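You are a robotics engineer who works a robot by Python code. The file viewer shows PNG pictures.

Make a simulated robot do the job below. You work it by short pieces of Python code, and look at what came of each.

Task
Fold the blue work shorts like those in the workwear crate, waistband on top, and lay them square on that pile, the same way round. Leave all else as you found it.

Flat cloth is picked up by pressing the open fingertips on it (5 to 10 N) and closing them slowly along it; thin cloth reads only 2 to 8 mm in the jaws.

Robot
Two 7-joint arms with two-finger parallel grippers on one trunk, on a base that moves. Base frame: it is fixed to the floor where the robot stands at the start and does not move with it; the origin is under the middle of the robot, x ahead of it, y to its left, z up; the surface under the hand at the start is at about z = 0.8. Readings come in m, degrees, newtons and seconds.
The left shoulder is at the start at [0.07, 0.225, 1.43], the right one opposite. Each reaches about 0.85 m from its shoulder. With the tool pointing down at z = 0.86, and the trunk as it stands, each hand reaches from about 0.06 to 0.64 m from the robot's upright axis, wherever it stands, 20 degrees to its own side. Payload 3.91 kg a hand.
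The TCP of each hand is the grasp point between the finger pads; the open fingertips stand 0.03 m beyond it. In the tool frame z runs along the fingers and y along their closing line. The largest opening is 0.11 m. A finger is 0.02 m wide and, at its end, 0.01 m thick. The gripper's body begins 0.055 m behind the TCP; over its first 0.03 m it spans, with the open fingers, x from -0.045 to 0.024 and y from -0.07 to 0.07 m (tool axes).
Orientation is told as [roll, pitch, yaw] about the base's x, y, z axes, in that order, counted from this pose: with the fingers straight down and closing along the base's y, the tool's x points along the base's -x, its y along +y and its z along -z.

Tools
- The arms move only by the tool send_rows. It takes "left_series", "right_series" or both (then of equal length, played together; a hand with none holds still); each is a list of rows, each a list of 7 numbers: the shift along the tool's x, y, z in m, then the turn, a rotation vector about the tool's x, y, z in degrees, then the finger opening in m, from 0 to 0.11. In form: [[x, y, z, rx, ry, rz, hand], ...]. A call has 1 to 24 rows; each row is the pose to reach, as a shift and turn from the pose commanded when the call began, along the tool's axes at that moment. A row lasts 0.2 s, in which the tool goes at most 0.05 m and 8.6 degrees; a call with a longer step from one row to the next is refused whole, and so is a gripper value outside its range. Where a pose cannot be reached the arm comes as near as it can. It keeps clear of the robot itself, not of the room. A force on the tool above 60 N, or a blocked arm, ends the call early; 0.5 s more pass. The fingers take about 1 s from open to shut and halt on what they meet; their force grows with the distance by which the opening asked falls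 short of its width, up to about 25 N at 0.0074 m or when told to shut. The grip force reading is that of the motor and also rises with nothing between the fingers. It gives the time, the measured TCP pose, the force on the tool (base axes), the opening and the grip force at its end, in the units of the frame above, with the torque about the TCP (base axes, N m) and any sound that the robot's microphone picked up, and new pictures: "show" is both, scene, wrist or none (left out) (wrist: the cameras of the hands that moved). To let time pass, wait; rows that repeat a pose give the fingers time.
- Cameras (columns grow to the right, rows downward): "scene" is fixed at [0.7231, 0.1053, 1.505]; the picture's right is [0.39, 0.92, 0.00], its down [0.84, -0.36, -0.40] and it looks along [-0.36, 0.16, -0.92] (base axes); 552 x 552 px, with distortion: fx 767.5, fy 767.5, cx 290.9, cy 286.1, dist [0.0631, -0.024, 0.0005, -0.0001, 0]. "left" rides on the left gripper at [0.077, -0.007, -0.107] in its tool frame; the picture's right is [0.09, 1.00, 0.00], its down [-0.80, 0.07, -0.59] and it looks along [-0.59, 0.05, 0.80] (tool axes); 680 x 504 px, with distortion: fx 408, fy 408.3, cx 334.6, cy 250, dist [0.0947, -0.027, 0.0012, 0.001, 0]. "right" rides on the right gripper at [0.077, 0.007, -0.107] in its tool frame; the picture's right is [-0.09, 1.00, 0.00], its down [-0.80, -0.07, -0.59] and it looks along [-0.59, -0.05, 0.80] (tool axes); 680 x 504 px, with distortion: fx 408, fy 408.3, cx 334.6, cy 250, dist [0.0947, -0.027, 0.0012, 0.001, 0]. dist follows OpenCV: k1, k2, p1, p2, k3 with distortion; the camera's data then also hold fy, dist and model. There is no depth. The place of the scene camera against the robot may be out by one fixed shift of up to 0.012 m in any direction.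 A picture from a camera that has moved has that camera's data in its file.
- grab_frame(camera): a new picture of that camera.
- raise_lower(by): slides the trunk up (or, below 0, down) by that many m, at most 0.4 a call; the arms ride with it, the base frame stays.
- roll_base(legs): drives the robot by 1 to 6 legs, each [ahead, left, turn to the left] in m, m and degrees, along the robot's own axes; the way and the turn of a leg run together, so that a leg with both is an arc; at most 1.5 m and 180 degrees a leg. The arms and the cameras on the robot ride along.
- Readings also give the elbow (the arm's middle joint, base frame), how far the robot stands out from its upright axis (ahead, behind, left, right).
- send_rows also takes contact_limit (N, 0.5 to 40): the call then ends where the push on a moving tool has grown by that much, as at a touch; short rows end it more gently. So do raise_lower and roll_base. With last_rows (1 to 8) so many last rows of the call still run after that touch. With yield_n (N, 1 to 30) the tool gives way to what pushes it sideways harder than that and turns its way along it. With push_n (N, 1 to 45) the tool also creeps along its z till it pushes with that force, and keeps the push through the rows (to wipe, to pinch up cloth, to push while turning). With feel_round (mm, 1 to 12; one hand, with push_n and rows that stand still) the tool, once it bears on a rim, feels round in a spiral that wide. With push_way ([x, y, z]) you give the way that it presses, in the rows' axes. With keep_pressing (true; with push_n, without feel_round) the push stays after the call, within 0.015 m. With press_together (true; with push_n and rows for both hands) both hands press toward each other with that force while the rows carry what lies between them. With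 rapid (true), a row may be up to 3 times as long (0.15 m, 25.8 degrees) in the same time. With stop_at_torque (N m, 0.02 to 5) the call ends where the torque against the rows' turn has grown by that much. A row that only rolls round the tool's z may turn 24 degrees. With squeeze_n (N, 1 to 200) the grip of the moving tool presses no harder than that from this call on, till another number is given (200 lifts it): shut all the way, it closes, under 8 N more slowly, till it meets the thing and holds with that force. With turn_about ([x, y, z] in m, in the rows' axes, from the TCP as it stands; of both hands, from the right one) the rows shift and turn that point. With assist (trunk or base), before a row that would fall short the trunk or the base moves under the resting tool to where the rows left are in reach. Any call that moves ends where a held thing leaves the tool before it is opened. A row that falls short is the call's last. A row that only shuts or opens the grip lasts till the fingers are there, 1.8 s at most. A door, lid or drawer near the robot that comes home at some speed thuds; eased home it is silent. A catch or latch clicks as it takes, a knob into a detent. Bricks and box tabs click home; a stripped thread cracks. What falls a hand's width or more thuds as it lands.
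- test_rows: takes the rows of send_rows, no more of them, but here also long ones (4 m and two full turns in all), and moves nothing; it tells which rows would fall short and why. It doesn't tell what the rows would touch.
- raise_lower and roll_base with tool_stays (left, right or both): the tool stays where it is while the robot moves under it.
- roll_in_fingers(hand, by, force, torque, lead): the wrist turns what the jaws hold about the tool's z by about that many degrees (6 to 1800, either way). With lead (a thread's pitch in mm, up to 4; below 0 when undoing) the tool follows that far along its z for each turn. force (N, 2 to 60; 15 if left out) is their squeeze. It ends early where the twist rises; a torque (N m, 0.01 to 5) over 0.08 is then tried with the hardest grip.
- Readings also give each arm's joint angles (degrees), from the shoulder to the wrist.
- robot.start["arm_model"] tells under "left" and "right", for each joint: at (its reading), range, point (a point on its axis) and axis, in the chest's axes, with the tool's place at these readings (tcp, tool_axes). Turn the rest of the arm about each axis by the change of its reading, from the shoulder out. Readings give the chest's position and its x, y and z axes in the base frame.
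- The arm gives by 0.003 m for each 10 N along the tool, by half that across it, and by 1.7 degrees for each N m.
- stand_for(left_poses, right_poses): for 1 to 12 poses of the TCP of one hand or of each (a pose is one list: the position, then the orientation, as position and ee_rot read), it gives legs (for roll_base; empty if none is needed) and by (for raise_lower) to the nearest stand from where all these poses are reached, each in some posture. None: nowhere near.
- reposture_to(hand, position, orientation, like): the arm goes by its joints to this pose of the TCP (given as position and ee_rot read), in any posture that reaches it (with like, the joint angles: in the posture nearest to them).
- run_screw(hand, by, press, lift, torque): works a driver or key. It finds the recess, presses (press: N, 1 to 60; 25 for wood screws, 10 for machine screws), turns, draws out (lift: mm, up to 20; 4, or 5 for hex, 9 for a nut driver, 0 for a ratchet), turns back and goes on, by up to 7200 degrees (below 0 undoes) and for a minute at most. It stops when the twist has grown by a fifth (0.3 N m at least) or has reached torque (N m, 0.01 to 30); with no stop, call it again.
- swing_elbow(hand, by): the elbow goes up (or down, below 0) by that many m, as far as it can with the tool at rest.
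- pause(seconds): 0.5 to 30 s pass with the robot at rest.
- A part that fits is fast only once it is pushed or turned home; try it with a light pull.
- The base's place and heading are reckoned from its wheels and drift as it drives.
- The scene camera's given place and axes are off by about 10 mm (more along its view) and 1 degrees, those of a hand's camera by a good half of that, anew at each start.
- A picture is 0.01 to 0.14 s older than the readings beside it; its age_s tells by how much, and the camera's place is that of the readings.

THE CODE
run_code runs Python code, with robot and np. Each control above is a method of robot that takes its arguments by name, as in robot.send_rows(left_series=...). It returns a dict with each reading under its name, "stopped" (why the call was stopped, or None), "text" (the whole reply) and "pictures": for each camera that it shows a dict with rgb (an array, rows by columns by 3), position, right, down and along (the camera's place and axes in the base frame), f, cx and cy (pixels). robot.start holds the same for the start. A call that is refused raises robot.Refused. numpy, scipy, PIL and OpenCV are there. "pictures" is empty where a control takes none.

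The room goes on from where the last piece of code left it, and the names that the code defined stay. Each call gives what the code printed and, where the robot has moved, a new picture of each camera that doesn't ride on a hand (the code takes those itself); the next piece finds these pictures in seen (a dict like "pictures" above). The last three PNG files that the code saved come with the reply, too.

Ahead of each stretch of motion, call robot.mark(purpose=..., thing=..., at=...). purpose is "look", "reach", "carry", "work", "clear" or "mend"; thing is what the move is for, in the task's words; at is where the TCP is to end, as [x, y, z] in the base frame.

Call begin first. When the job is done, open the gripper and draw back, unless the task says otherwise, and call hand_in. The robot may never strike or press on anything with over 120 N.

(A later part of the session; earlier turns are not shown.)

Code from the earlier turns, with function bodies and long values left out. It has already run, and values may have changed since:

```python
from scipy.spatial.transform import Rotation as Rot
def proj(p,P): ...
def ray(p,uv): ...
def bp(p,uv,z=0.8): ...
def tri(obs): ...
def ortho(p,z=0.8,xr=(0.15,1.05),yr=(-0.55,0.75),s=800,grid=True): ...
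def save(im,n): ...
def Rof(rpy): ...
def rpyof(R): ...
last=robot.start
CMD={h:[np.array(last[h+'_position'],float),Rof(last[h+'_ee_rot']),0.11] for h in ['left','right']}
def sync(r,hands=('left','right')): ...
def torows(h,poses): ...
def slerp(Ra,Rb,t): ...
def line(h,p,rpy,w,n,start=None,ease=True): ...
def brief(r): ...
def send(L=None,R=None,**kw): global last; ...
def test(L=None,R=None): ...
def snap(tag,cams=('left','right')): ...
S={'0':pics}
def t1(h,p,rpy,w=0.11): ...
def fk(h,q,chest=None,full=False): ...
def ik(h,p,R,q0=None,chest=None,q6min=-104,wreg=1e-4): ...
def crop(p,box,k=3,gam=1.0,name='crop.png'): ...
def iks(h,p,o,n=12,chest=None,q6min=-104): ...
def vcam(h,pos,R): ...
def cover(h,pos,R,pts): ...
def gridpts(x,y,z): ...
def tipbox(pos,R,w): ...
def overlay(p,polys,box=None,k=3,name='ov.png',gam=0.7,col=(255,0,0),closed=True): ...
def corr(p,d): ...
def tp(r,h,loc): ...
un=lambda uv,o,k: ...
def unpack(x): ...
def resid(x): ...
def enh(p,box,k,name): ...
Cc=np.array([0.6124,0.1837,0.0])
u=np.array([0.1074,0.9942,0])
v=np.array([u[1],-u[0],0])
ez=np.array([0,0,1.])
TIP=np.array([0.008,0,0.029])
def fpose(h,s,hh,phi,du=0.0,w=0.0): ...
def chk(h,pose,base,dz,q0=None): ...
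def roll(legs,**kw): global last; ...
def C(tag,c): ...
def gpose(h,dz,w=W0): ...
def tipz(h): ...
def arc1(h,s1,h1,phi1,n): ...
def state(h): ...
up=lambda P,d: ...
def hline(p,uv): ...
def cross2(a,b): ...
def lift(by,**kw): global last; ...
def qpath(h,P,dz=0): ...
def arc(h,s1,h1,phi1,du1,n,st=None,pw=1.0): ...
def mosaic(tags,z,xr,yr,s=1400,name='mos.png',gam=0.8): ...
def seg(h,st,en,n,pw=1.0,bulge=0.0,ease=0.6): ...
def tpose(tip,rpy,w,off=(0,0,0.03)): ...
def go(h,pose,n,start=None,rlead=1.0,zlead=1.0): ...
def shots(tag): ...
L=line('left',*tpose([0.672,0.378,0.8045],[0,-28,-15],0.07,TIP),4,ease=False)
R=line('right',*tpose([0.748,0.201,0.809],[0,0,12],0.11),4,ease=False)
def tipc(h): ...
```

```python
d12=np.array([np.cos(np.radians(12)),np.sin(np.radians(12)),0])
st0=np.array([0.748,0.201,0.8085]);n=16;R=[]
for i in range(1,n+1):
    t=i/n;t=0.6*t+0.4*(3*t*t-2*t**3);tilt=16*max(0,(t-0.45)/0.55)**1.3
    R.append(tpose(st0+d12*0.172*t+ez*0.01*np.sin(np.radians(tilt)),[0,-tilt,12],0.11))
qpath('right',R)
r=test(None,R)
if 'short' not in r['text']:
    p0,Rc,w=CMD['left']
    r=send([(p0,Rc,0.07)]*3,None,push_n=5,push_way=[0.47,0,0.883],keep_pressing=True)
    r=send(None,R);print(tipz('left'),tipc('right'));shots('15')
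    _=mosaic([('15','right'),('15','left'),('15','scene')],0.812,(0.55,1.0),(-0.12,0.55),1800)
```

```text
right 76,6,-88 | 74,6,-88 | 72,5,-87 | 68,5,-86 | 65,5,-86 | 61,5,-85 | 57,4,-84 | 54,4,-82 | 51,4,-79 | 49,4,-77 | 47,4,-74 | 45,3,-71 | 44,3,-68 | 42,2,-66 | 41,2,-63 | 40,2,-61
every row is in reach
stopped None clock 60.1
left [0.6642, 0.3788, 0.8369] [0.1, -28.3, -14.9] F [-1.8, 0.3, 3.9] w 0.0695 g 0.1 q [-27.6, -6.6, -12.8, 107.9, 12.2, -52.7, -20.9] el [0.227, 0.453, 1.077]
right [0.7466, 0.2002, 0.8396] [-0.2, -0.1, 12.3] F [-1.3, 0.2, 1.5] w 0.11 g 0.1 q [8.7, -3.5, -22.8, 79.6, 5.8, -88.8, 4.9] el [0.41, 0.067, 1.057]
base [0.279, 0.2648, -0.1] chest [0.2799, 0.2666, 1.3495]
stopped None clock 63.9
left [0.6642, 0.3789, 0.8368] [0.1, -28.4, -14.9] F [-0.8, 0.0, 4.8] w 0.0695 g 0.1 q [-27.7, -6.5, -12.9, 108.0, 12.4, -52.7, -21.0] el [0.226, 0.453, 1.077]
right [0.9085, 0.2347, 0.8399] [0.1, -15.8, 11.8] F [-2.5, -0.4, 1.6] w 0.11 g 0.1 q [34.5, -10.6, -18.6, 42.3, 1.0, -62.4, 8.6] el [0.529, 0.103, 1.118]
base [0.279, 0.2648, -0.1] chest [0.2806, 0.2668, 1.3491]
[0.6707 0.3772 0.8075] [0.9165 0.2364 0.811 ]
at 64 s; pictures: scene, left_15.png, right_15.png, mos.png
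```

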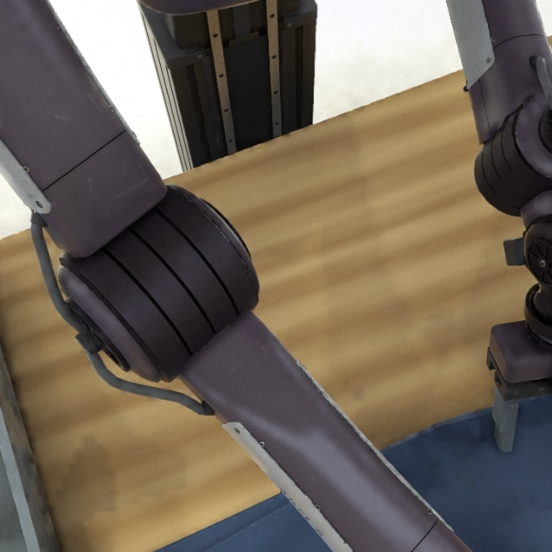

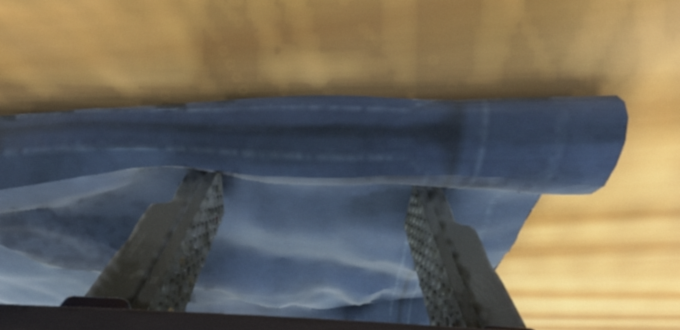

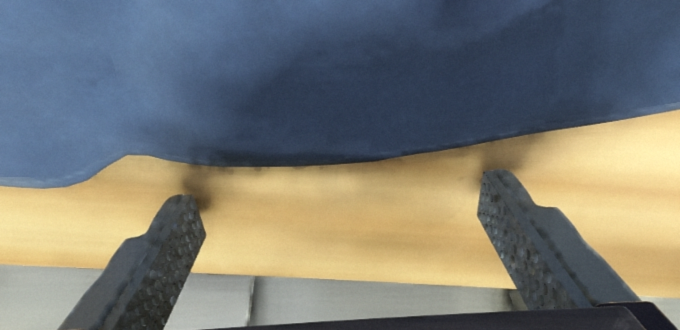

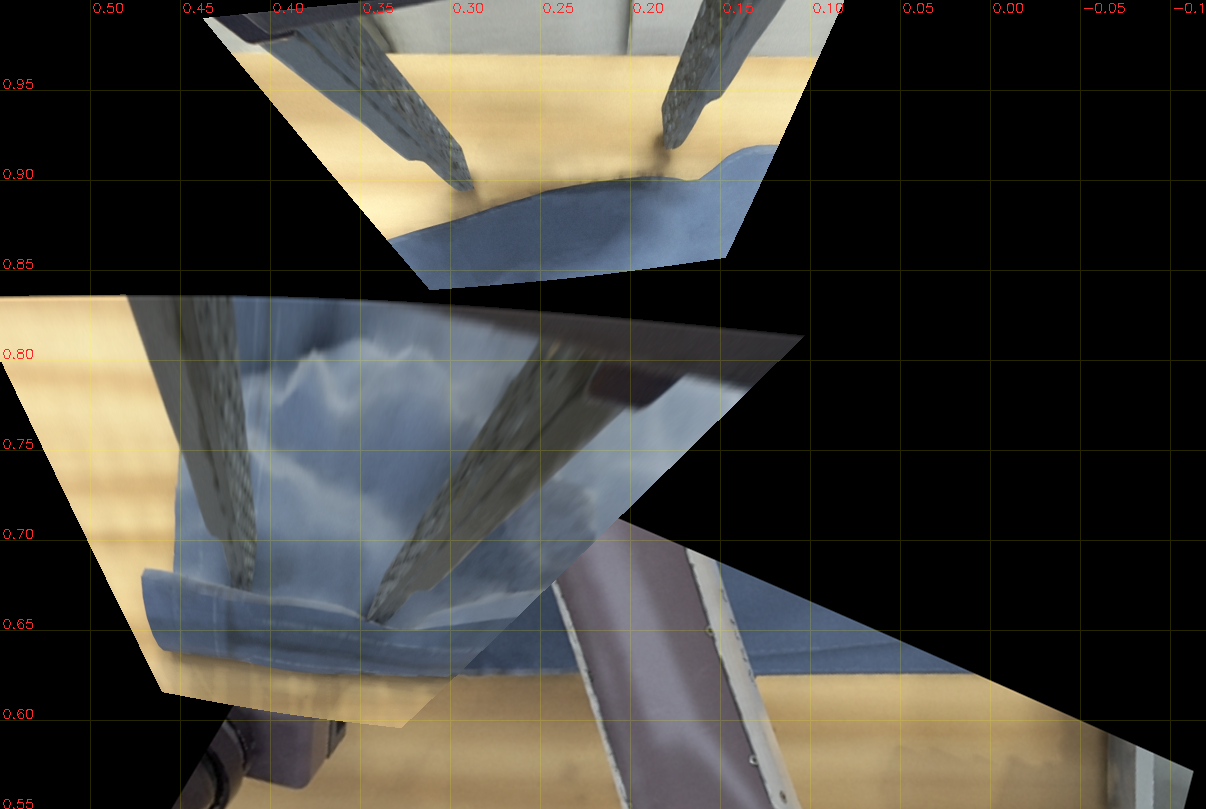

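```python
sync(last)
def chain(h,poses,ns,**kw):
    out=[];st=None
    for p_,n_ in zip(poses,ns):
        out+=go(h,p_,n_,start=st,**kw);st=out[-1]
    return out
from scipy.interpolate import CubicSpline
def spline(h,poses,n,ts=None):
    P_=[tuple(CMD[h])]+list(poses);pts=np.array([p[0] for p in P_])
    if ts is None:
        d=np.r_[0,np.cumsum(np.linalg.norm(np.diff(pts,axis=0),axis=1)+0.004)];ts=d/d[-1]
    from scipy.interpolate import PchipInterpolator as Pc
    f=Pc(ts,pts);fw=Pc(ts,[p[2] for p in P_]);fr=Pc(ts,[Rot.from_matrix(P_[0][1].T@p[1]).as_rotvec() for p in P_]);out=[]
    for i in range(1,n+1):
        t=i/n;t=0.5*t+0.5*(3*t*t-2*t**3)
        out.append((f(t),P_[0][1]@Rot.from_rotvec(fr(t)).as_matrix(),float(np.clip(fw(t),0,0.11))))
    return out
L=spline('left',[tpose([0.68,0.38,0.85],[0,-27,-15],0.07),tpose([0.785,0.39,0.885],[0,-10,-6],0.08)],9)
R=spline('right',[tpose([0.915,0.225,0.85],[0,-16,10],0.11),tpose([0.845,0.055,0.895],[0,-9,-3],0.09)],9)
qpath('left',L);qpath('right',R)
r=test(L,R)
if 'short' not in r['text']:
    robot.mark(purpose='mend',thing='puckered hem and waist corners of the blue work shorts',at=[0.88,0.02,0.84])
    r=send(L,R);shots('16')
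    _=mosaic([('16','right'),('16','left'),('16','scene')],0.812,(0.55,1.0),(-0.12,0.55),1800)
```

```text
left 110,13,-55 | 113,15,-58 | 114,17,-62 | 115,20,-66 | 113,24,-72 | 109,26,-79 | 104,26,-84 | 98,26,-88 | 93,26,-91
right 46,1,-65 | 52,1,-70 | 57,2,-72 | 62,2,-76 | 68,2,-80 | 73,2,-84 | 78,2,-87 | 81,3,-90 | 83,3,-91
every row is in reach
stopped None clock 66.3
left [0.7803, 0.3899, 0.9124] [0.1, -9.7, -6.3] F [1.2, -2.1, 0.9] w 0.0787 g 0.0 q [8.0, 0.4, -21.2, 93.3, 29.4, -91.2, -14.4] el [0.407, 0.486, 1.055]
right [0.8392, 0.0549, 0.9242] [0.1, -9.3, -3.1] F [-2.3, 1.4, -0.1] w 0.09 g 0.1 q [15.8, 0.1, -2.6, 85.1, 0.9, -91.3, 4.6] el [0.447, 0.042, 1.066]
base [0.279, 0.2649, -0.1] chest [0.2818, 0.2664, 1.3491]
at 66 s; pictures: scene, left_16.png, right_16.png, mos.png
```

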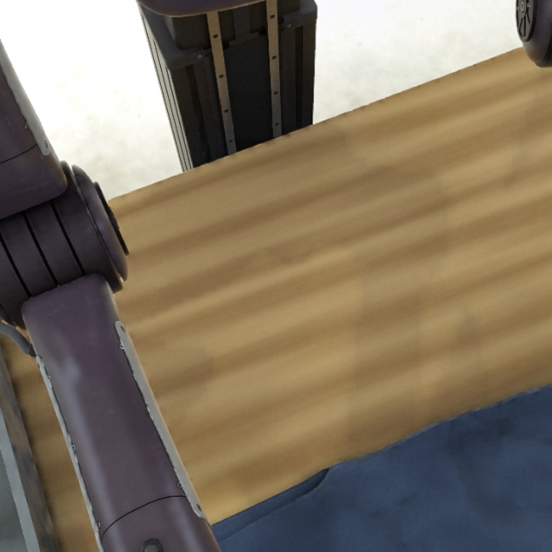

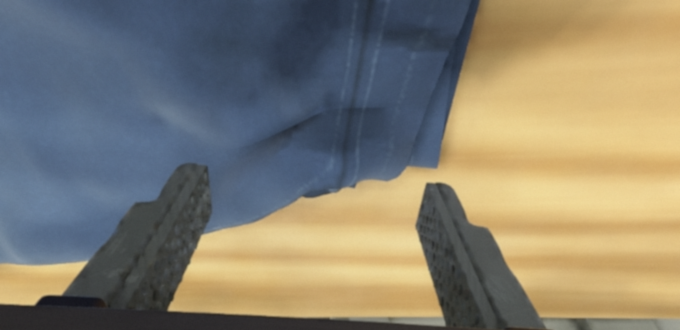

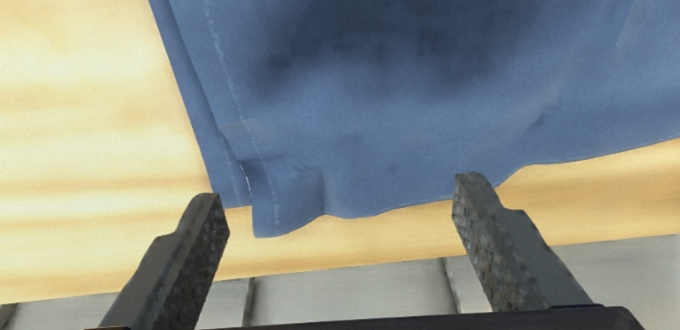

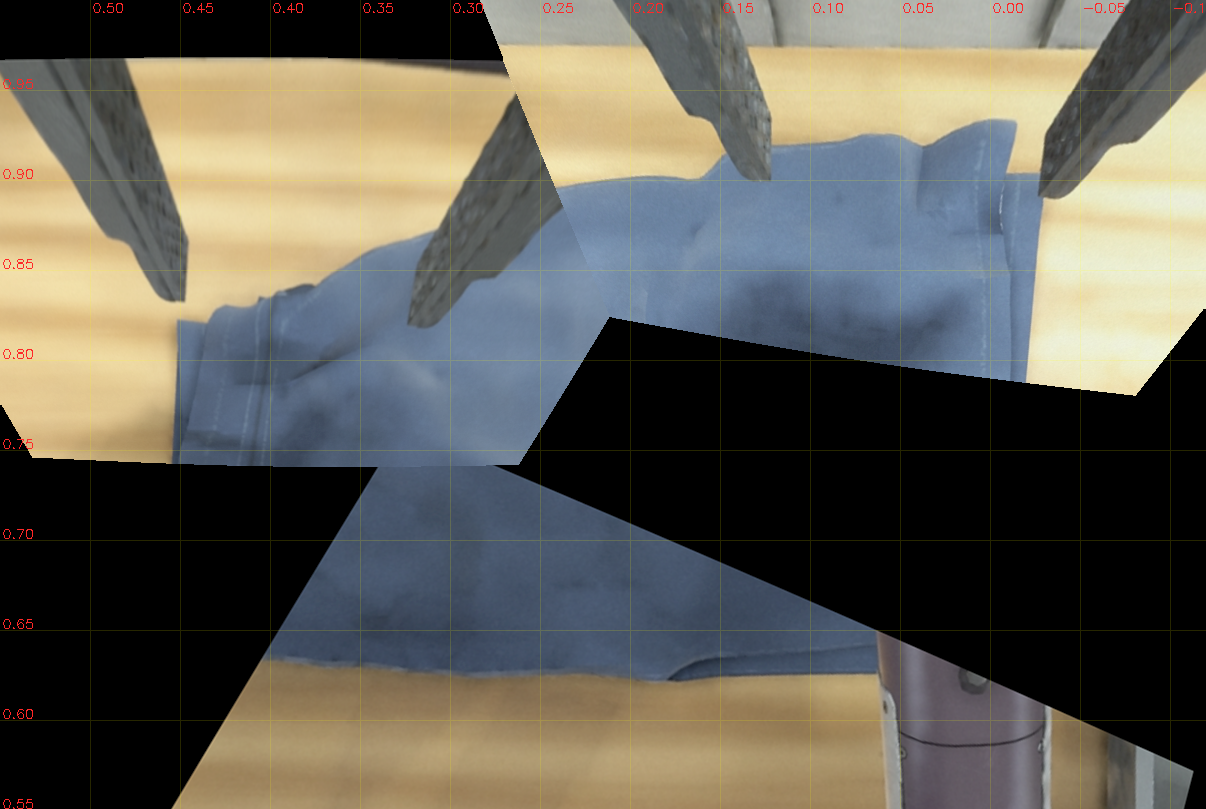

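```python
SU=0.015;W2=0.075
G2={'left':dict(c=Cc+u*SU+v*0.042+ez*0.8075,R=Rof([0,-20,-6.2]),off=TIP),
    'right':dict(c=Cc+u*SU+v*0.260+ez*0.8065,R=Rof([0,-4,-6.2]),off=np.array([0,0,0.03]))}
def g2(h,dz,w=W2): g=G2[h];return (g['c']+ez*dz-g['R']@g['off'],g['R'],w)
L=spline('left',[tpose([0.70,0.28,0.875],[0,-18,-6],0.075),g2('left',0.03)],9)
R=spline('right',[tpose([0.865,0.13,0.875],[0,-6,-5],0.08),g2('right',0.03)],9)
qpath('left',L);qpath('right',R)
r=test(L,R)
def segdist(a,b):
    A=np.concatenate([np.linspace(a[i],a[i+1],12) for i in range(len(a)-1)]);B=np.concatenate([np.linspace(b[i],b[i+1],12) for i in range(len(b)-1)])
    return np.linalg.norm(A[:,None]-B[None],axis=2).min()
def both(pl,pr,chest,ql=None,qr=None,show=True):
    o={}
    for h,p_,q0 in (('left',pl,ql),('right',pr,qr)):
        q,e,er=ik(h,p_[0],p_[1],q0,chest=chest,q6min=-115);t,_,pts=fk(h,q,chest,True);o[h]=(q,e,np.vstack([pts[3:],t]))
    if show: print('L',o['left'][0].round(),o['left'][1],'R',o['right'][0].round(),o['right'][1],'gap',round(segdist(o['left'][2],o['right'][2]),3))
    return o['left'][0],o['right'][0]
ch=np.array(last['chest position'])
ql,qr=both(g2('left',0),g2('right',0),ch)
mid=(G2['left']['c']+G2['right']['c'])/2
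def pair(center,ang,tilt,inpl=0.0,w=0.0):
    # both hands as one rigid pair: turned by ang about the vertical, leaning by tilt about the fold line, inpl about each closing axis
    Rz=Rot.from_rotvec(ez*np.radians(ang)).as_matrix();out=[]
    for h in ('left','right'):
        g=G2[h];ip=inpl[0 if h=='left' else 1] if np.ndim(inpl) else inpl
        R_=Rz@Rot.from_rotvec(v*np.radians(tilt)).as_matrix()@Rot.from_rotvec(-u*np.radians(ip)).as_matrix()@g['R']
        a=np.array(center)+Rz@((g['c']-mid)*[1,1,0]);out.append((a-R_@g['off'],R_,w))
    return out
ch2=ch+[0,0,0.095]
for c_,ang,tilt,ip in [((0.765,0.183,0.95),0,0,0),((0.765,0.183,1.02),-5,3,(3,8)),((0.765,0.19,1.07),-25,12,(6,14)),((0.77,0.21,1.11),-55,24,(4,10)),((0.78,0.24,1.135),-83,32,0)]:
    pl,pr=pair(c_,ang,tilt,ip);print(c_,ang,rpyof(pl[1]).round(),rpyof(pr[1]).round(),pl[1][:,2].round(2));ql,qr=both(pl,pr,ch2,ql,qr)
for bx in (0.05,0.12):
  for c_,tilt in [((0.62,-0.28,1.08),28),((0.50,-0.28,0.95),22),((0.39,-0.28,0.85),20)]:
    pl,pr=pair(c_,-83.3,tilt);both(pl,pr,np.array([bx,-0.24,1.44]),ql,qr)
```

```text
left 96,31,-90 | 99,33,-88 | 101,35,-86 | 102,39,-84 | 102,42,-83 | 100,45,-82 | 96,47,-80 | 93,44,-78 | 90,41,-78
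right 82,2,-91 | 80,2,-91 | 77,3,-91 | 74,2,-90 | 70,-1,-89 | 67,-3,-88 | 62,-4,-86 | 59,-4,-84 | 56,-3,-82
every row is in reach
L [ -1.  -6. -56.  83.  51. -66.  -1.] 0.0 R [ 31.  -8. -13.  49.   7. -77.  14.] 0.0 gap 0.111
(0.765, 0.183, 0.95) 0 [ -0. -20.  -6.] [ 0. -4. -6.] [ 0.34 -0.04 -0.94]
L [  7.  -2. -64.  90.  62. -77.  -4.] 0.0 R [ 29.  -7. -14.  59.   8. -85.  14.] 0.0 gap 0.096
(0.765, 0.183, 1.02) -5 [  3. -23. -12.] [  3. -12. -12.] [ 0.39 -0.03 -0.92]
L [ 26.   9. -82. 102.  63. -95.   8.] 0.0 R [ 23.  -4. -17.  79.  12. -90.  18.] 0.0 gap 0.101
(0.765, 0.19, 1.07) -25 [ 13. -25. -37.] [ 13. -18. -35.] [ 0.47 -0.07 -0.88]
L [ 29.  20. -82. 116.  56. -96.  -6.] 0.0 R [ 17.   2. -20.  96.  23. -91.  30.] 0.0 gap 0.147
(0.77, 0.21, 1.11) -55 [ 26. -22. -71.] [ 25. -13. -67.] [ 0.52 -0.18 -0.83]
L [  5.  17. -48. 126.  39. -86. -54.] 0.0 R [ 13.  12. -28. 110.  38. -93.  55.] 0.0 gap 0.196
(0.78, 0.24, 1.135) -83 [  34.  -17. -100.] [ 32.  -3. -91.] [ 0.5  -0.33 -0.8 ]
L [  -5.  -17.  -11.  123.   17.  -88. -108.] 0.0 R [ 18.  26. -46. 120.  48. -97.  92.] 0.0 gap 0.218
L [   8.  -22.   -2.  101.   14.  -82. -109.] 0.0 R [ 16.   9. -28. 101.  38. -88.  81.] 0.0 gap 0.218
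L [-16. -23.   1. 105.  -5. -70. -99.] 0.0 R [ -7.  11. -29. 106.  32. -75.  89.] 0.0 gap 0.218
L [ -31.  -23.    4.  101.  -13.  -53. -100.] 0.0 R [-20.  20. -35. 103.  24. -60. 108.] 0.0 gap 0.217
L [  -6.  -20.   -9.  115.   16.  -84. -109.] 0.0 R [ 10.  20. -38. 115.  47. -91.  84.] 0.0 gap 0.218
L [-30. -23.  -3. 116.  -8. -67. -99.] 0.0 R [-15.  21. -36. 116.  39. -73.  93.] 0.0 gap 0.218
L [ -44.  -23.    2.  107.  -16.  -48. -100.] 0.0 R [-24.  32. -47. 108.  32. -57. 116.] 0.0 gap 0.218
at 66 s; pictures: scene
```

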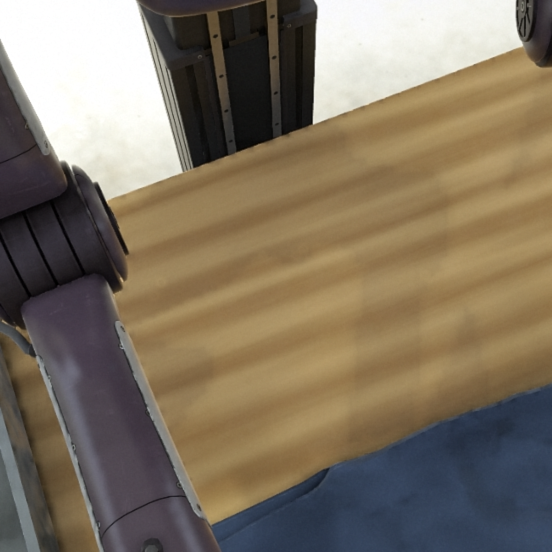

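```python
G2['right']['R']=Rof([0,-10,-6.2]);G2['right']['off']=TIP;G2['right']['c']=Cc+u*SU+v*0.254+ez*0.8075
G2['left']['R']=Rof([0,-16,-6.2]);mid=(G2['left']['c']+G2['right']['c'])/2
chb=ch+[0,-0.10,0]
ql,qr=both(g2('left',0),g2('right',0),chb)
for c_,ang,tilt,ip in [((0.76,0.183,0.95),0,0,0),((0.755,0.18,1.02),-8,3,(4,3)),((0.75,0.17,1.07),-28,13,(8,8)),((0.75,0.16,1.11),-57,25,(5,5)),((0.76,0.15,1.135),-83,33,0)]:
    pl,pr=pair(c_,ang,tilt,ip);ql,qr=both(pl,pr,chb+[0,0,0.095],ql,qr)
robot.mark(purpose='reach',thing='crotch line of the blue work shorts',at=[float(x) for x in g2('right',0)[0]])
roll([[0.0,-0.10,0.0]])
L=go('left',g2('left',0.032),9,zlead=1.8);R=go('right',g2('right',0.032),9,zlead=1.8)
qpath('left',L);qpath('right',R)
r=test(L,R)
if 'short' not in r['text']:
    r=send(L,R);shots('17')
    _=mosaic([('17','right'),('17','left'),('17','scene')],0.812,(0.55,1.0),(-0.12,0.55),1800)
    print(tipz('left'),tipz('right'))
```

```text
L [ -8.   3. -42.  97.  41. -71.  -5.] 0.0 R [ 34. -16. -24.  40.  13. -69.  22.] 0.0 gap 0.127
L [ -2.  10. -51. 105.  48. -81.  -2.] 0.0 R [ 32. -14. -26.  52.  15. -78.  21.] 0.0 gap 0.119
L [  8.  23. -61. 118.  46. -91.   3.] 0.0 R [ 27.  -8. -30.  72.  21. -89.  25.] 0.0 gap 0.136
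L [  9.  31. -60. 128.  38. -90. -10.] 0.0 R [ 21.   2. -34.  93.  33. -91.  37.] 0.0 gap 0.163
L [ -6.  19. -36. 132.  26. -86. -52.] 0.0 R [ 20.  18. -45. 111.  48. -96.  65.] 0.0 gap 0.2
L [ -9.  -9. -14. 127.   8. -86. -92.] 0.0 R [  32.   35.  -65.  122.   49. -102.  108.] 0.0 gap 0.212
stopped None clock 68.1
left [0.7794, 0.2903, 0.9125] [0.1, -9.8, -6.2] F [0.5, -0.1, 2.4] w 0.0787 g 0.0 q [7.8, 0.5, -21.2, 93.5, 29.4, -91.2, -14.4] el [0.406, 0.386, 1.055]
right [0.8403, -0.0448, 0.9239] [0.1, -9.3, -2.9] F [-0.4, 0.7, 0.0] w 0.09 g 0.1 q [15.8, 0.1, -2.7, 85.0, 0.9, -91.3, 4.7] el [0.449, -0.059, 1.066]
base [0.2753, 0.1644, 0.0] chest [0.282, 0.1645, 1.3491]
left 94,30,-91 | 97,30,-90 | 99,30,-89 | 101,31,-88 | 102,33,-86 | 103,34,-84 | 104,35,-82 | 104,35,-80 | 104,36,-79
right 83,2,-91 | 81,3,-90 | 79,5,-89 | 76,6,-88 | 71,8,-86 | 66,9,-83 | 60,10,-80 | 54,11,-78 | 49,11,-75
every row is in reach
stopped None clock 70.9
left [0.6552, 0.1956, 0.8695] [-0.2, -15.9, -6.0] F [0.5, -1.6, 1.7] w 0.0758 g 0.0 q [-4.2, 9.8, -48.4, 103.3, 40.9, -78.6, 2.0] el [0.338, 0.427, 1.051]
right [0.8698, 0.1723, 0.87] [-0.1, -10.1, -6.2] F [-1.6, 0.3, 0.9] w 0.0751 g 0.0 q [32.7, -10.3, -27.9, 51.2, -3.8, -76.4, 39.5] el [0.521, 0.004, 1.112]
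base [0.2753, 0.1645, 0.0] chest [0.2815, 0.1659, 1.3495]
[0.6554 0.1955 0.8394] [0.867  0.1726 0.84  ]
at 71 s; pictures: scene, left_17.png, right_17.png, mos.png
```

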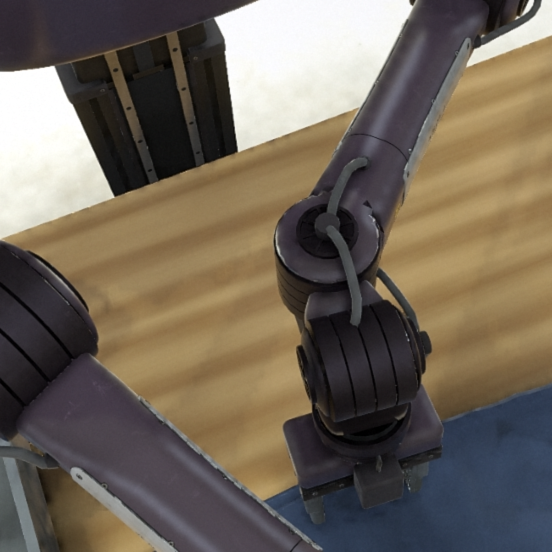

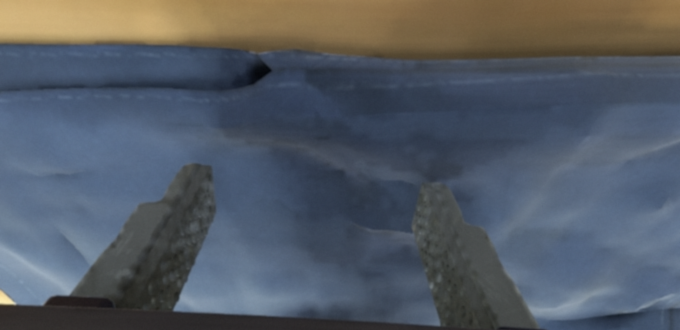

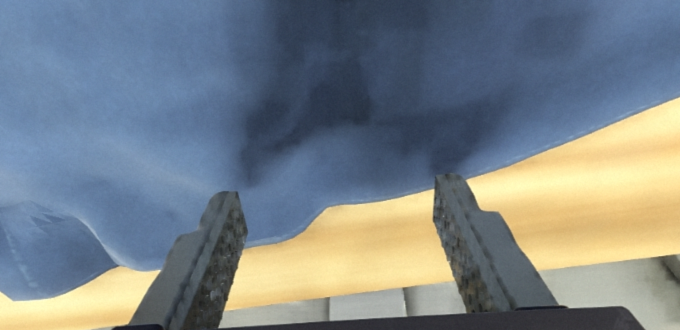

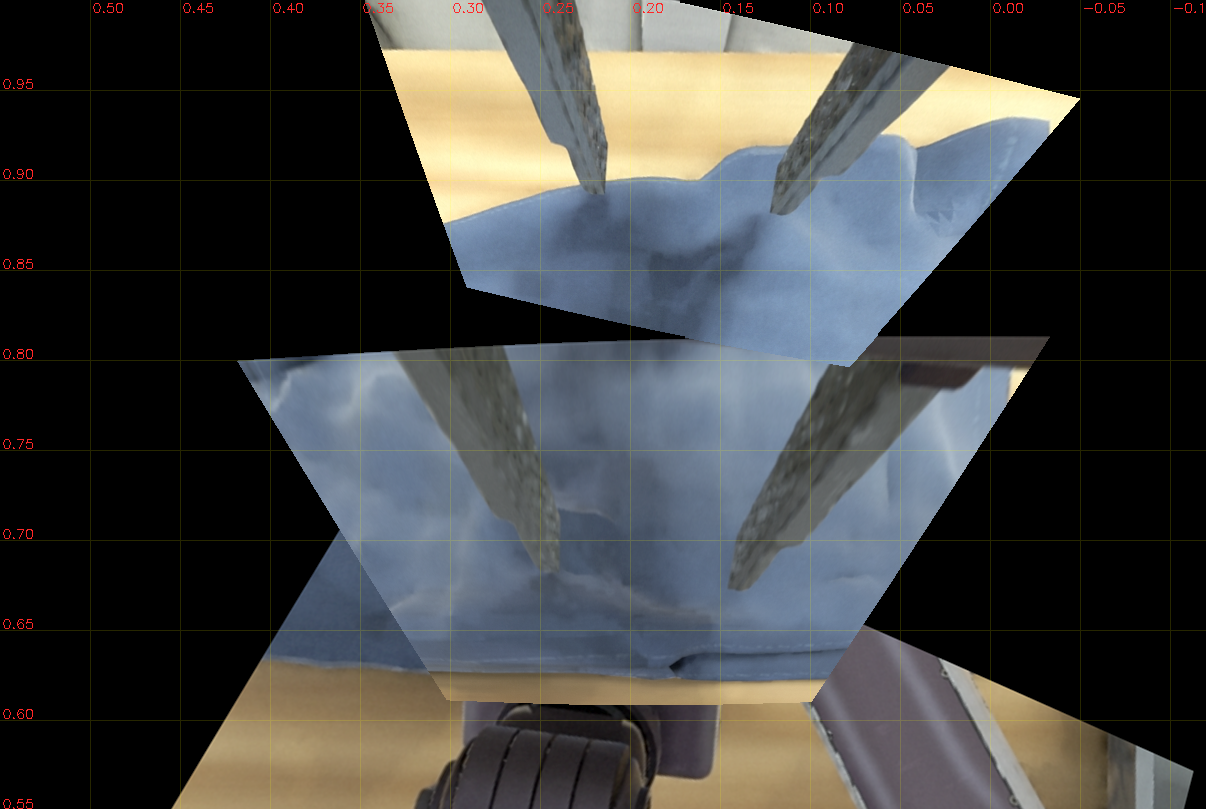

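```python
L=line('left',*g2('left',-0.001),6,ease=False);R=line('right',*g2('right',-0.001),6,ease=False)
r=robot.send_rows(left_series=torows('left',L),right_series=torows('right',R),contact_limit=6);last=r;sync(r);brief(r)
print(tipz('left'),tipz('right'))
ws=[W2]*3+list(np.linspace(W2,0.02,12)[1:])+[0]*7
robot.mark(purpose='work',thing='pinch all layers of the blue work shorts on the crotch line',at=[float(x) for x in g2('right',0)[0]])
r=send([(CMD['left'][0],CMD['left'][1],w) for w in ws],[(CMD['right'][0],CMD['right'][1],w) for w in ws],push_n=9,push_way=[0.225,0,0.974])
print(tipz('left'),tipz('right'));shots('18')
_=mosaic([('18','right'),('18','left'),('18','scene')],0.812,(0.55,1.0),(-0.12,0.55),1800)
```

```text
stopped None clock 73.1
left [0.655, 0.1949, 0.837] [0.2, -15.9, -6.1] F [0.0, -0.6, 0.6] w 0.0751 g 0.1 q [-6.8, 6.5, -44.8, 97.9, 37.3, -72.6, 1.7] el [0.325, 0.411, 1.05]
right [0.8697, 0.1726, 0.8368] [-0.1, -10.1, -6.2] F [-0.5, -0.3, 2.3] w 0.0751 g 0.2 q [34.5, -11.5, -28.3, 42.7, -3.0, -69.9, 39.3] el [0.527, 0.01, 1.119]
base [0.2753, 0.1645, 0.0] chest [0.2813, 0.1661, 1.3495]
[0.6553 0.195  0.8069] [0.8669 0.1729 0.8068]
stopped None clock 80.6
left [0.6559, 0.1951, 0.8358] [0.0, -16.1, -6.2] F [0.5, 0.6, 9.7] w 0.0121 g 23.7 q [-7.1, 5.9, -43.9, 97.4, 36.4, -72.0, 1.6] el [0.324, 0.408, 1.05]
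right [0.8696, 0.175, 0.8364] [0.1, -10.2, -6.3] F [-2.6, 2.2, 9.4] w 0.011 g 25.3 q [35.0, -11.9, -28.1, 41.5, -2.8, -69.2, 39.2] el [0.529, 0.012, 1.121]
base [0.2753, 0.1645, 0.0] chest [0.2792, 0.1666, 1.3496]
[0.6563 0.1951 0.8057] [0.8669 0.1754 0.8064]
at 81 s; pictures: scene, left_18.png, right_18.png, mos.png
```

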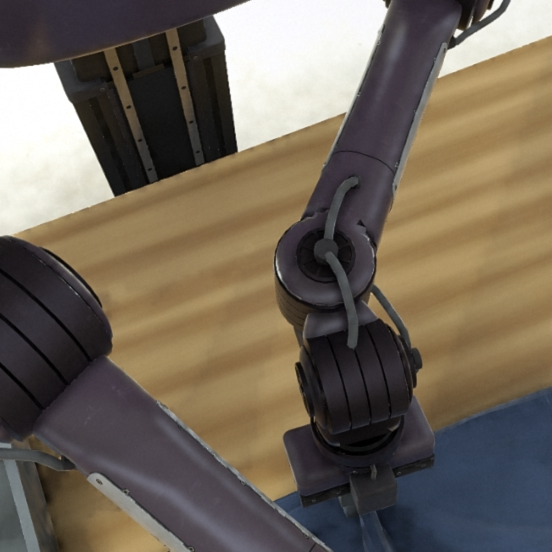

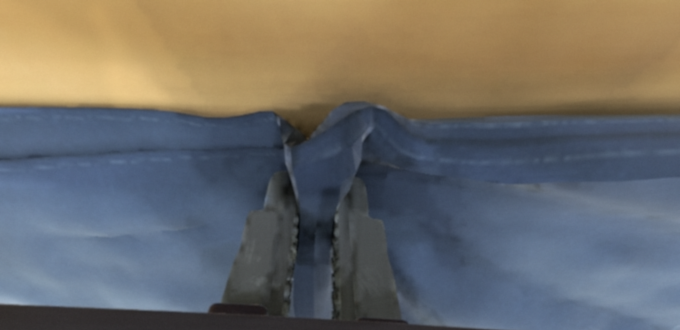

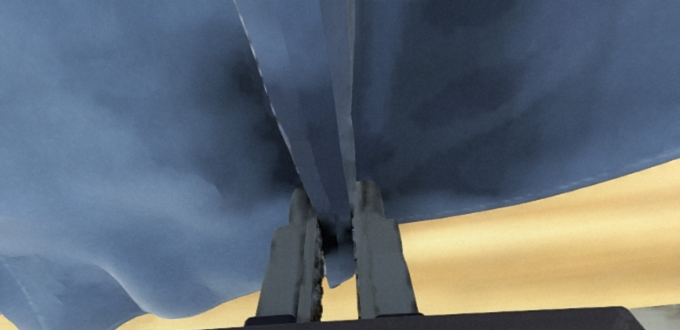

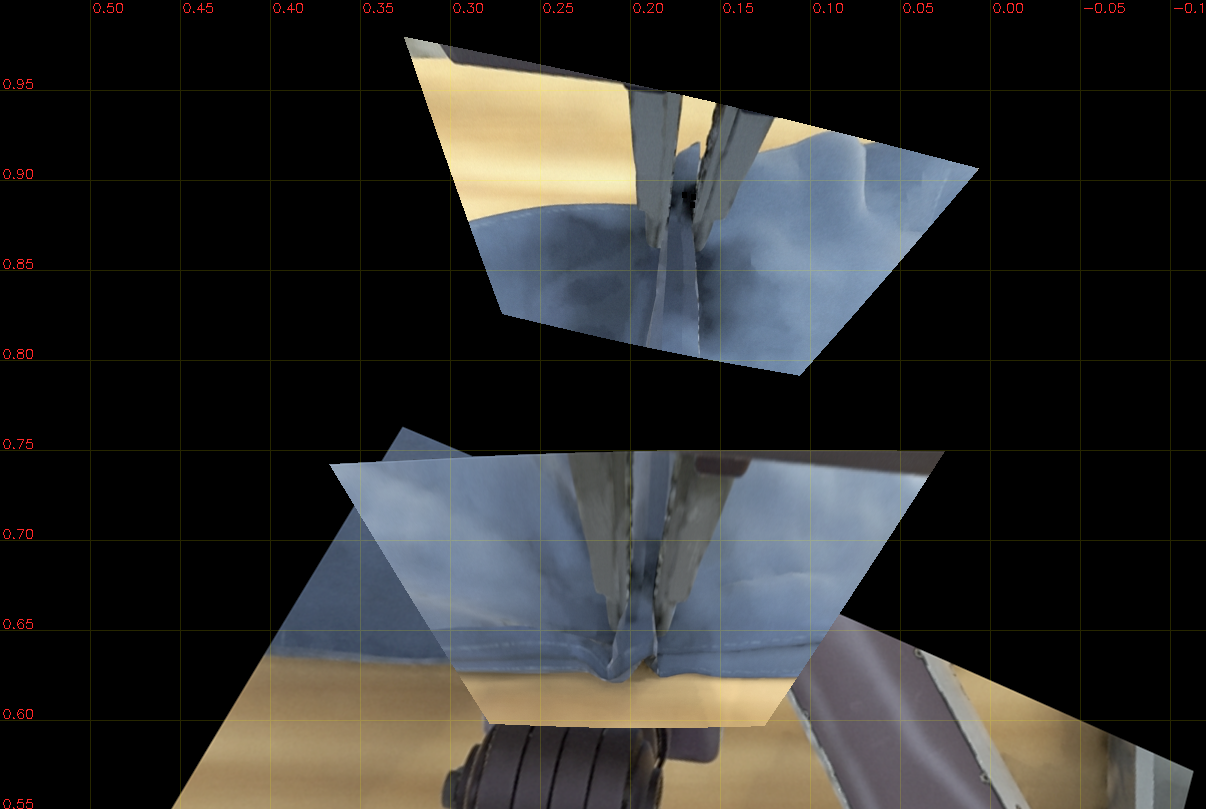

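```python
for h in G2: CMD[h][2]=0.0
grip0={h:tipz(h) for h in G2}
robot.mark(purpose='work',thing='fold the blue work shorts across at the crotch by lifting them',at=[0.87,0.175,0.93])
lift(0.093);shots('19')
```

```text
stopped None clock 82.7
left [0.6555, 0.1955, 0.9251] [-0.1, -15.8, -6.1] F [1.1, -0.9, -0.4] w 0.0097 g 23.0 q [-7.6, 5.9, -43.6, 97.4, 36.0, -71.6, 1.8] el [0.321, 0.408, 1.143]
right [0.8694, 0.1726, 0.9248] [-0.2, -10.1, -6.3] F [-1.8, 0.2, -1.0] w 0.0106 g 25.2 q [34.5, -11.6, -28.4, 41.9, -2.3, -69.2, 39.0] el [0.527, 0.011, 1.211]
base [0.2753, 0.1645, 0.0] chest [0.282, 0.1663, 1.4419]
at 83 s; pictures: scene, left_19.png, right_19.png
```

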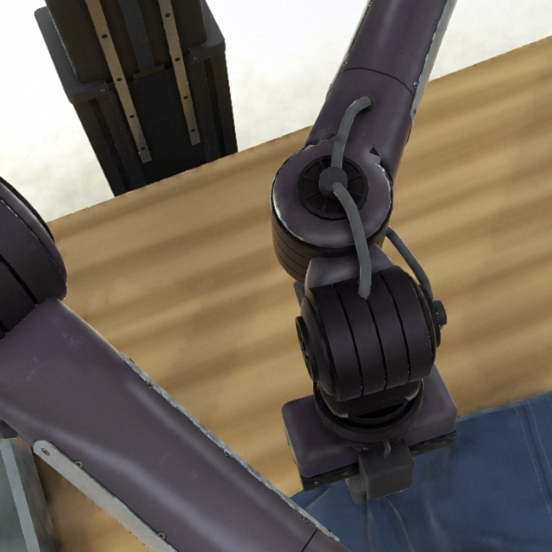

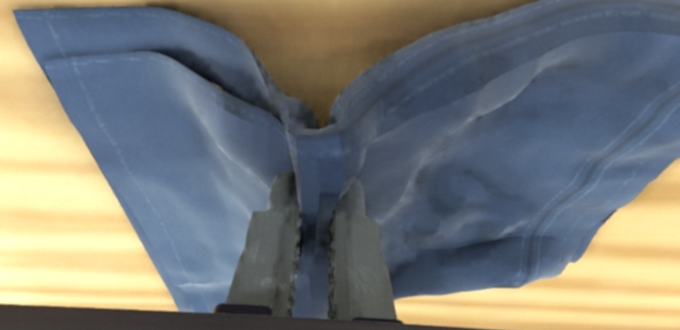

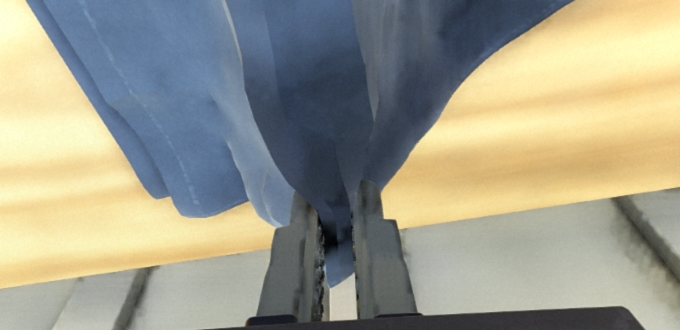

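```python
from scipy.interpolate import PchipInterpolator as Pc
for h in G2: G2[h]['c']=tipz(h);G2[h]['R']=CMD[h][1].copy()
mid=(G2['left']['c']+G2['right']['c'])/2
dvec=G2['right']['c']-G2['left']['c'];ang0=np.degrees(np.arctan2(dvec[1],dvec[0]));print(mid,np.linalg.norm(dvec),ang0)
ANG=-89.3-ang0
def pairpath(keys,n,ts=None,ease=0.5):
    K=np.array(keys,float)
    if ts is None: ts=np.linspace(0,1,len(K))
    f=Pc(ts,K);L_=[];R_=[]
    for i in range(1,n+1):
        t=i/n;t=(1-ease)*t+ease*(3*t*t-2*t**3);k=f(t)
        a,b=pair(k[:3],k[3],k[4],(k[5],k[6]));L_.append(a);R_.append(b)
    return L_,R_
keys=[[*mid,0,0,0,0],[0.761,0.184,0.965,-1,0,1,1],[0.762,0.183,1.025,-9,5,6,6],[0.768,0.178,1.075,-30,18,10,10],[0.782,0.172,1.115,-58,32,5,3],[0.80,0.165,1.145,ANG,42,0,-8]]
L,R=pairpath(keys,24,[0,0.17,0.33,0.53,0.77,1])
ch=np.array(last['chest position']);ql=qr=None
for i in range(1,24,2): ql,qr=both(L[i],R[i],ch,ql,qr)
off=np.array([0.16,0.445,0])
LD,RD=pairpath([[0.64,-0.28,1.145,ANG,42,0,-8],[0.63,-0.28,1.085,ANG,32,0,-6],[0.51,-0.28,0.965,ANG,24,0,-3],[0.40,-0.28,0.855,ANG,20,0,0]],6)
for a,b in zip(LD,RD): ql,qr=both(a,b,ch-off,ql,qr)
sh=lambda P,o:[(p+o,R_,w) for p,R_,w in P]
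r=test(L,R)
r=test(L[1::2]+sh(LD,off),R[1::2]+sh(RD,off))
print(robot.stand_for(left_poses=[[0.72,-0.15,0.84,0,0,0]],right_poses=[[0.72,-0.55,0.84,0,0,0]])['text'])
```

```text
[0.7611 0.1841 0.8949] 0.2121075434773597 -6.1164628125520615
L [ -6.   8. -45. 101.  38. -76.   2.] 0.0 R [ 34. -11. -28.  46.  -3. -73.  39.] 0.0 gap 0.141
L [ -3.  11. -49. 105.  41. -80.   3.] 0.0 R [ 32. -10. -28.  53.  -3. -78.  39.] 0.0 gap 0.14
L [  1.  16. -53. 111.  42. -86.   5.] 0.0 R [ 31.  -9. -28.  61.  -2. -83.  40.] 0.0 gap 0.141
L [  7.  23. -60. 117.  41. -90.   8.] 0.0 R [ 28.  -7. -29.  72.   0. -86.  42.] 0.0 gap 0.15
L [ 12.  28. -63. 123.  38. -91.   6.] 0.0 R [ 24.  -4. -28.  82.   4. -87.  47.] 0.0 gap 0.163
L [ 12.  33. -61. 128.  33. -89.  -3.] 0.0 R [ 20.   1. -29.  93.  11. -87.  54.] 0.0 gap 0.18
L [  6.  32. -52. 130.  28. -86. -18.] 0.0 R [ 17.   5. -31. 100.  18. -87.  62.] 0.0 gap 0.191
L [ -0.  27. -41. 130.  22. -84. -35.] 0.0 R [ 14.   8. -31. 107.  24. -87.  69.] 0.0 gap 0.207
L [ -6.  18. -29. 130.  12. -80. -50.] 0.0 R [ 13.  12. -34. 112.  31. -86.  77.] 0.0 gap 0.212
L [ -9.   6. -19. 129.   2. -78. -64.] 0.0 R [ 13.  18. -39. 116.  36. -86.  85.] 0.0 gap 0.214
L [ -9.  -5. -10. 127.  -8. -77. -74.] 0.0 R [ 15.  22. -43. 119.  41. -86.  92.] 0.0 gap 0.218
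L [ -7. -13.  -4. 125. -15. -77. -82.] 0.0 R [ 17.  26. -48. 121.  44. -86.  98.] 0.0 gap 0.219
L [ -6. -14.  -3. 122. -15. -80. -82.] 0.0 R [ 16.  24. -46. 118.  44. -88.  97.] 0.0 gap 0.218
L [ -6. -15.  -2. 118. -14. -80. -83.] 0.0 R [ 14.  22. -45. 114.  43. -89.  96.] 0.0 gap 0.218
L [-16. -14.  -2. 118. -15. -76. -83.] 0.0 R [  9.  24. -50. 113.  45. -86.  99.] 0.0 gap 0.217
L [-31. -11.  -4. 118. -14. -65. -84.] 0.0 R [  3.  30. -62. 112.  52. -80. 105.] 0.0 gap 0.215
L [-39. -10.  -4. 114. -13. -55. -85.] 0.0 R [ -2.  29. -68. 107.  54. -73. 109.] 0.0 gap 0.213
L [-43.  -9.  -3. 109. -13. -48. -86.] 0.0 R [ -6.  28. -70. 101.  54. -68. 112.] 0.0 gap 0.212
every row is in reach
every row is in reach
legs: [[0.0, -0.375, 0.0]]
by: -0.1
at 83 s; pictures: scene
```

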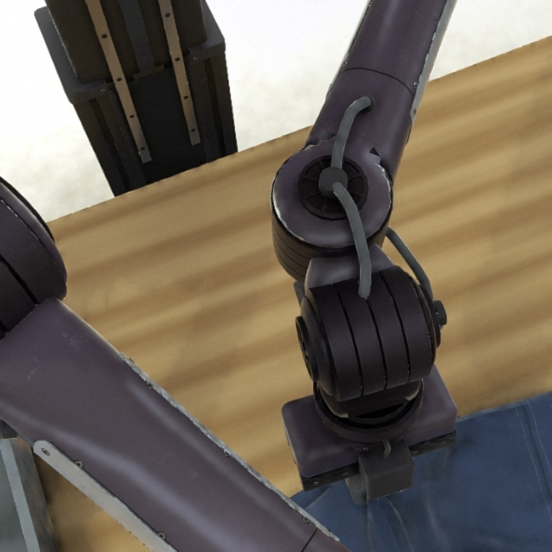

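```python
robot.mark(purpose='carry',thing='folded blue work shorts to the pile in the workwear crate',at=[0.39,-0.385,0.875])
r=send(L,R);shots('20');print(tipz('left'),tipz('right'))
```

```text
stopped None clock 88.6
left [0.7785, 0.2692, 1.1684] [43.4, -11.6, -100.2] F [-0.4, -1.3, -1.4] w 0.0065 g 14.9 q [-3.3, -6.7, -0.9, 124.0, -43.7, -75.1, -51.1] el [0.35, 0.356, 1.143]
right [0.7823, 0.0497, 1.1664] [41.8, -1.1, -90.9] F [0.2, 2.8, -2.1] w 0.0104 g 25.2 q [16.4, 26.8, -47.4, 121.8, 45.7, -85.3, 97.3] el [0.439, -0.181, 1.183]
base [0.2753, 0.1645, 0.0] chest [0.2817, 0.1651, 1.4417]
[0.7987 0.2692 1.1462] [0.8017 0.057  1.1446]
at 89 s; pictures: scene, left_20.png, right_20.png
```

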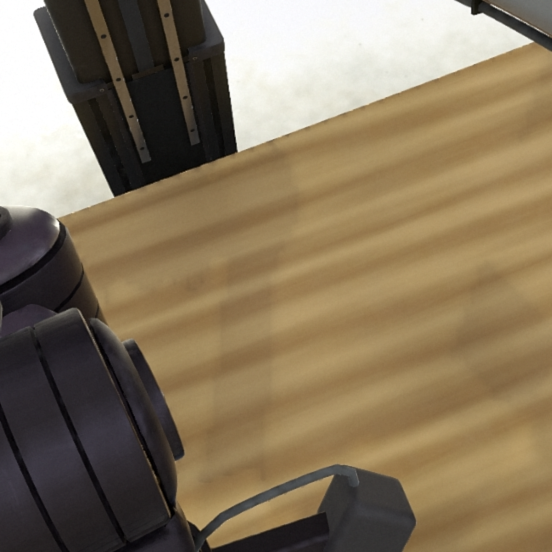

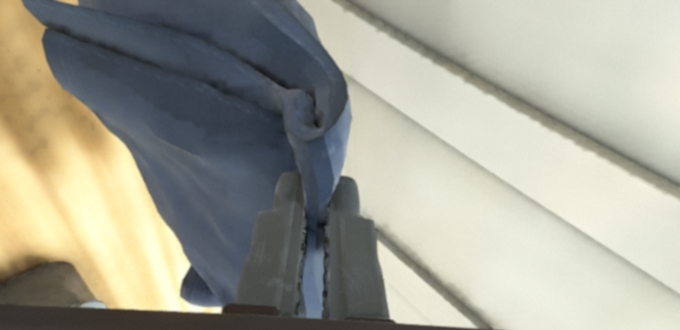

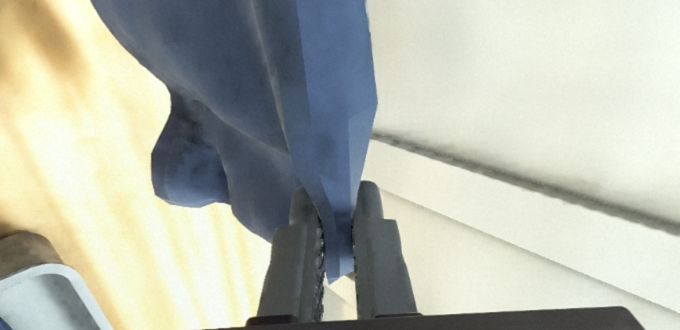

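```python
r=robot.grab_frame(camera='left');print(r['text'][:600])
S['20b']={'left':r['pictures']['left']}
_=crop(S['20']['left'],(0,0,420,330),3,0.55,'c1.png');_=crop(S['20b']['left'],(0,0,420,330),3,0.55,'c2.png');_=crop(S['20']['right'],(60,0,480,330),3,0.55,'c3.png')
```

```text
taken
at 90 s; pictures: c1.png, c2.png, c3.png
```

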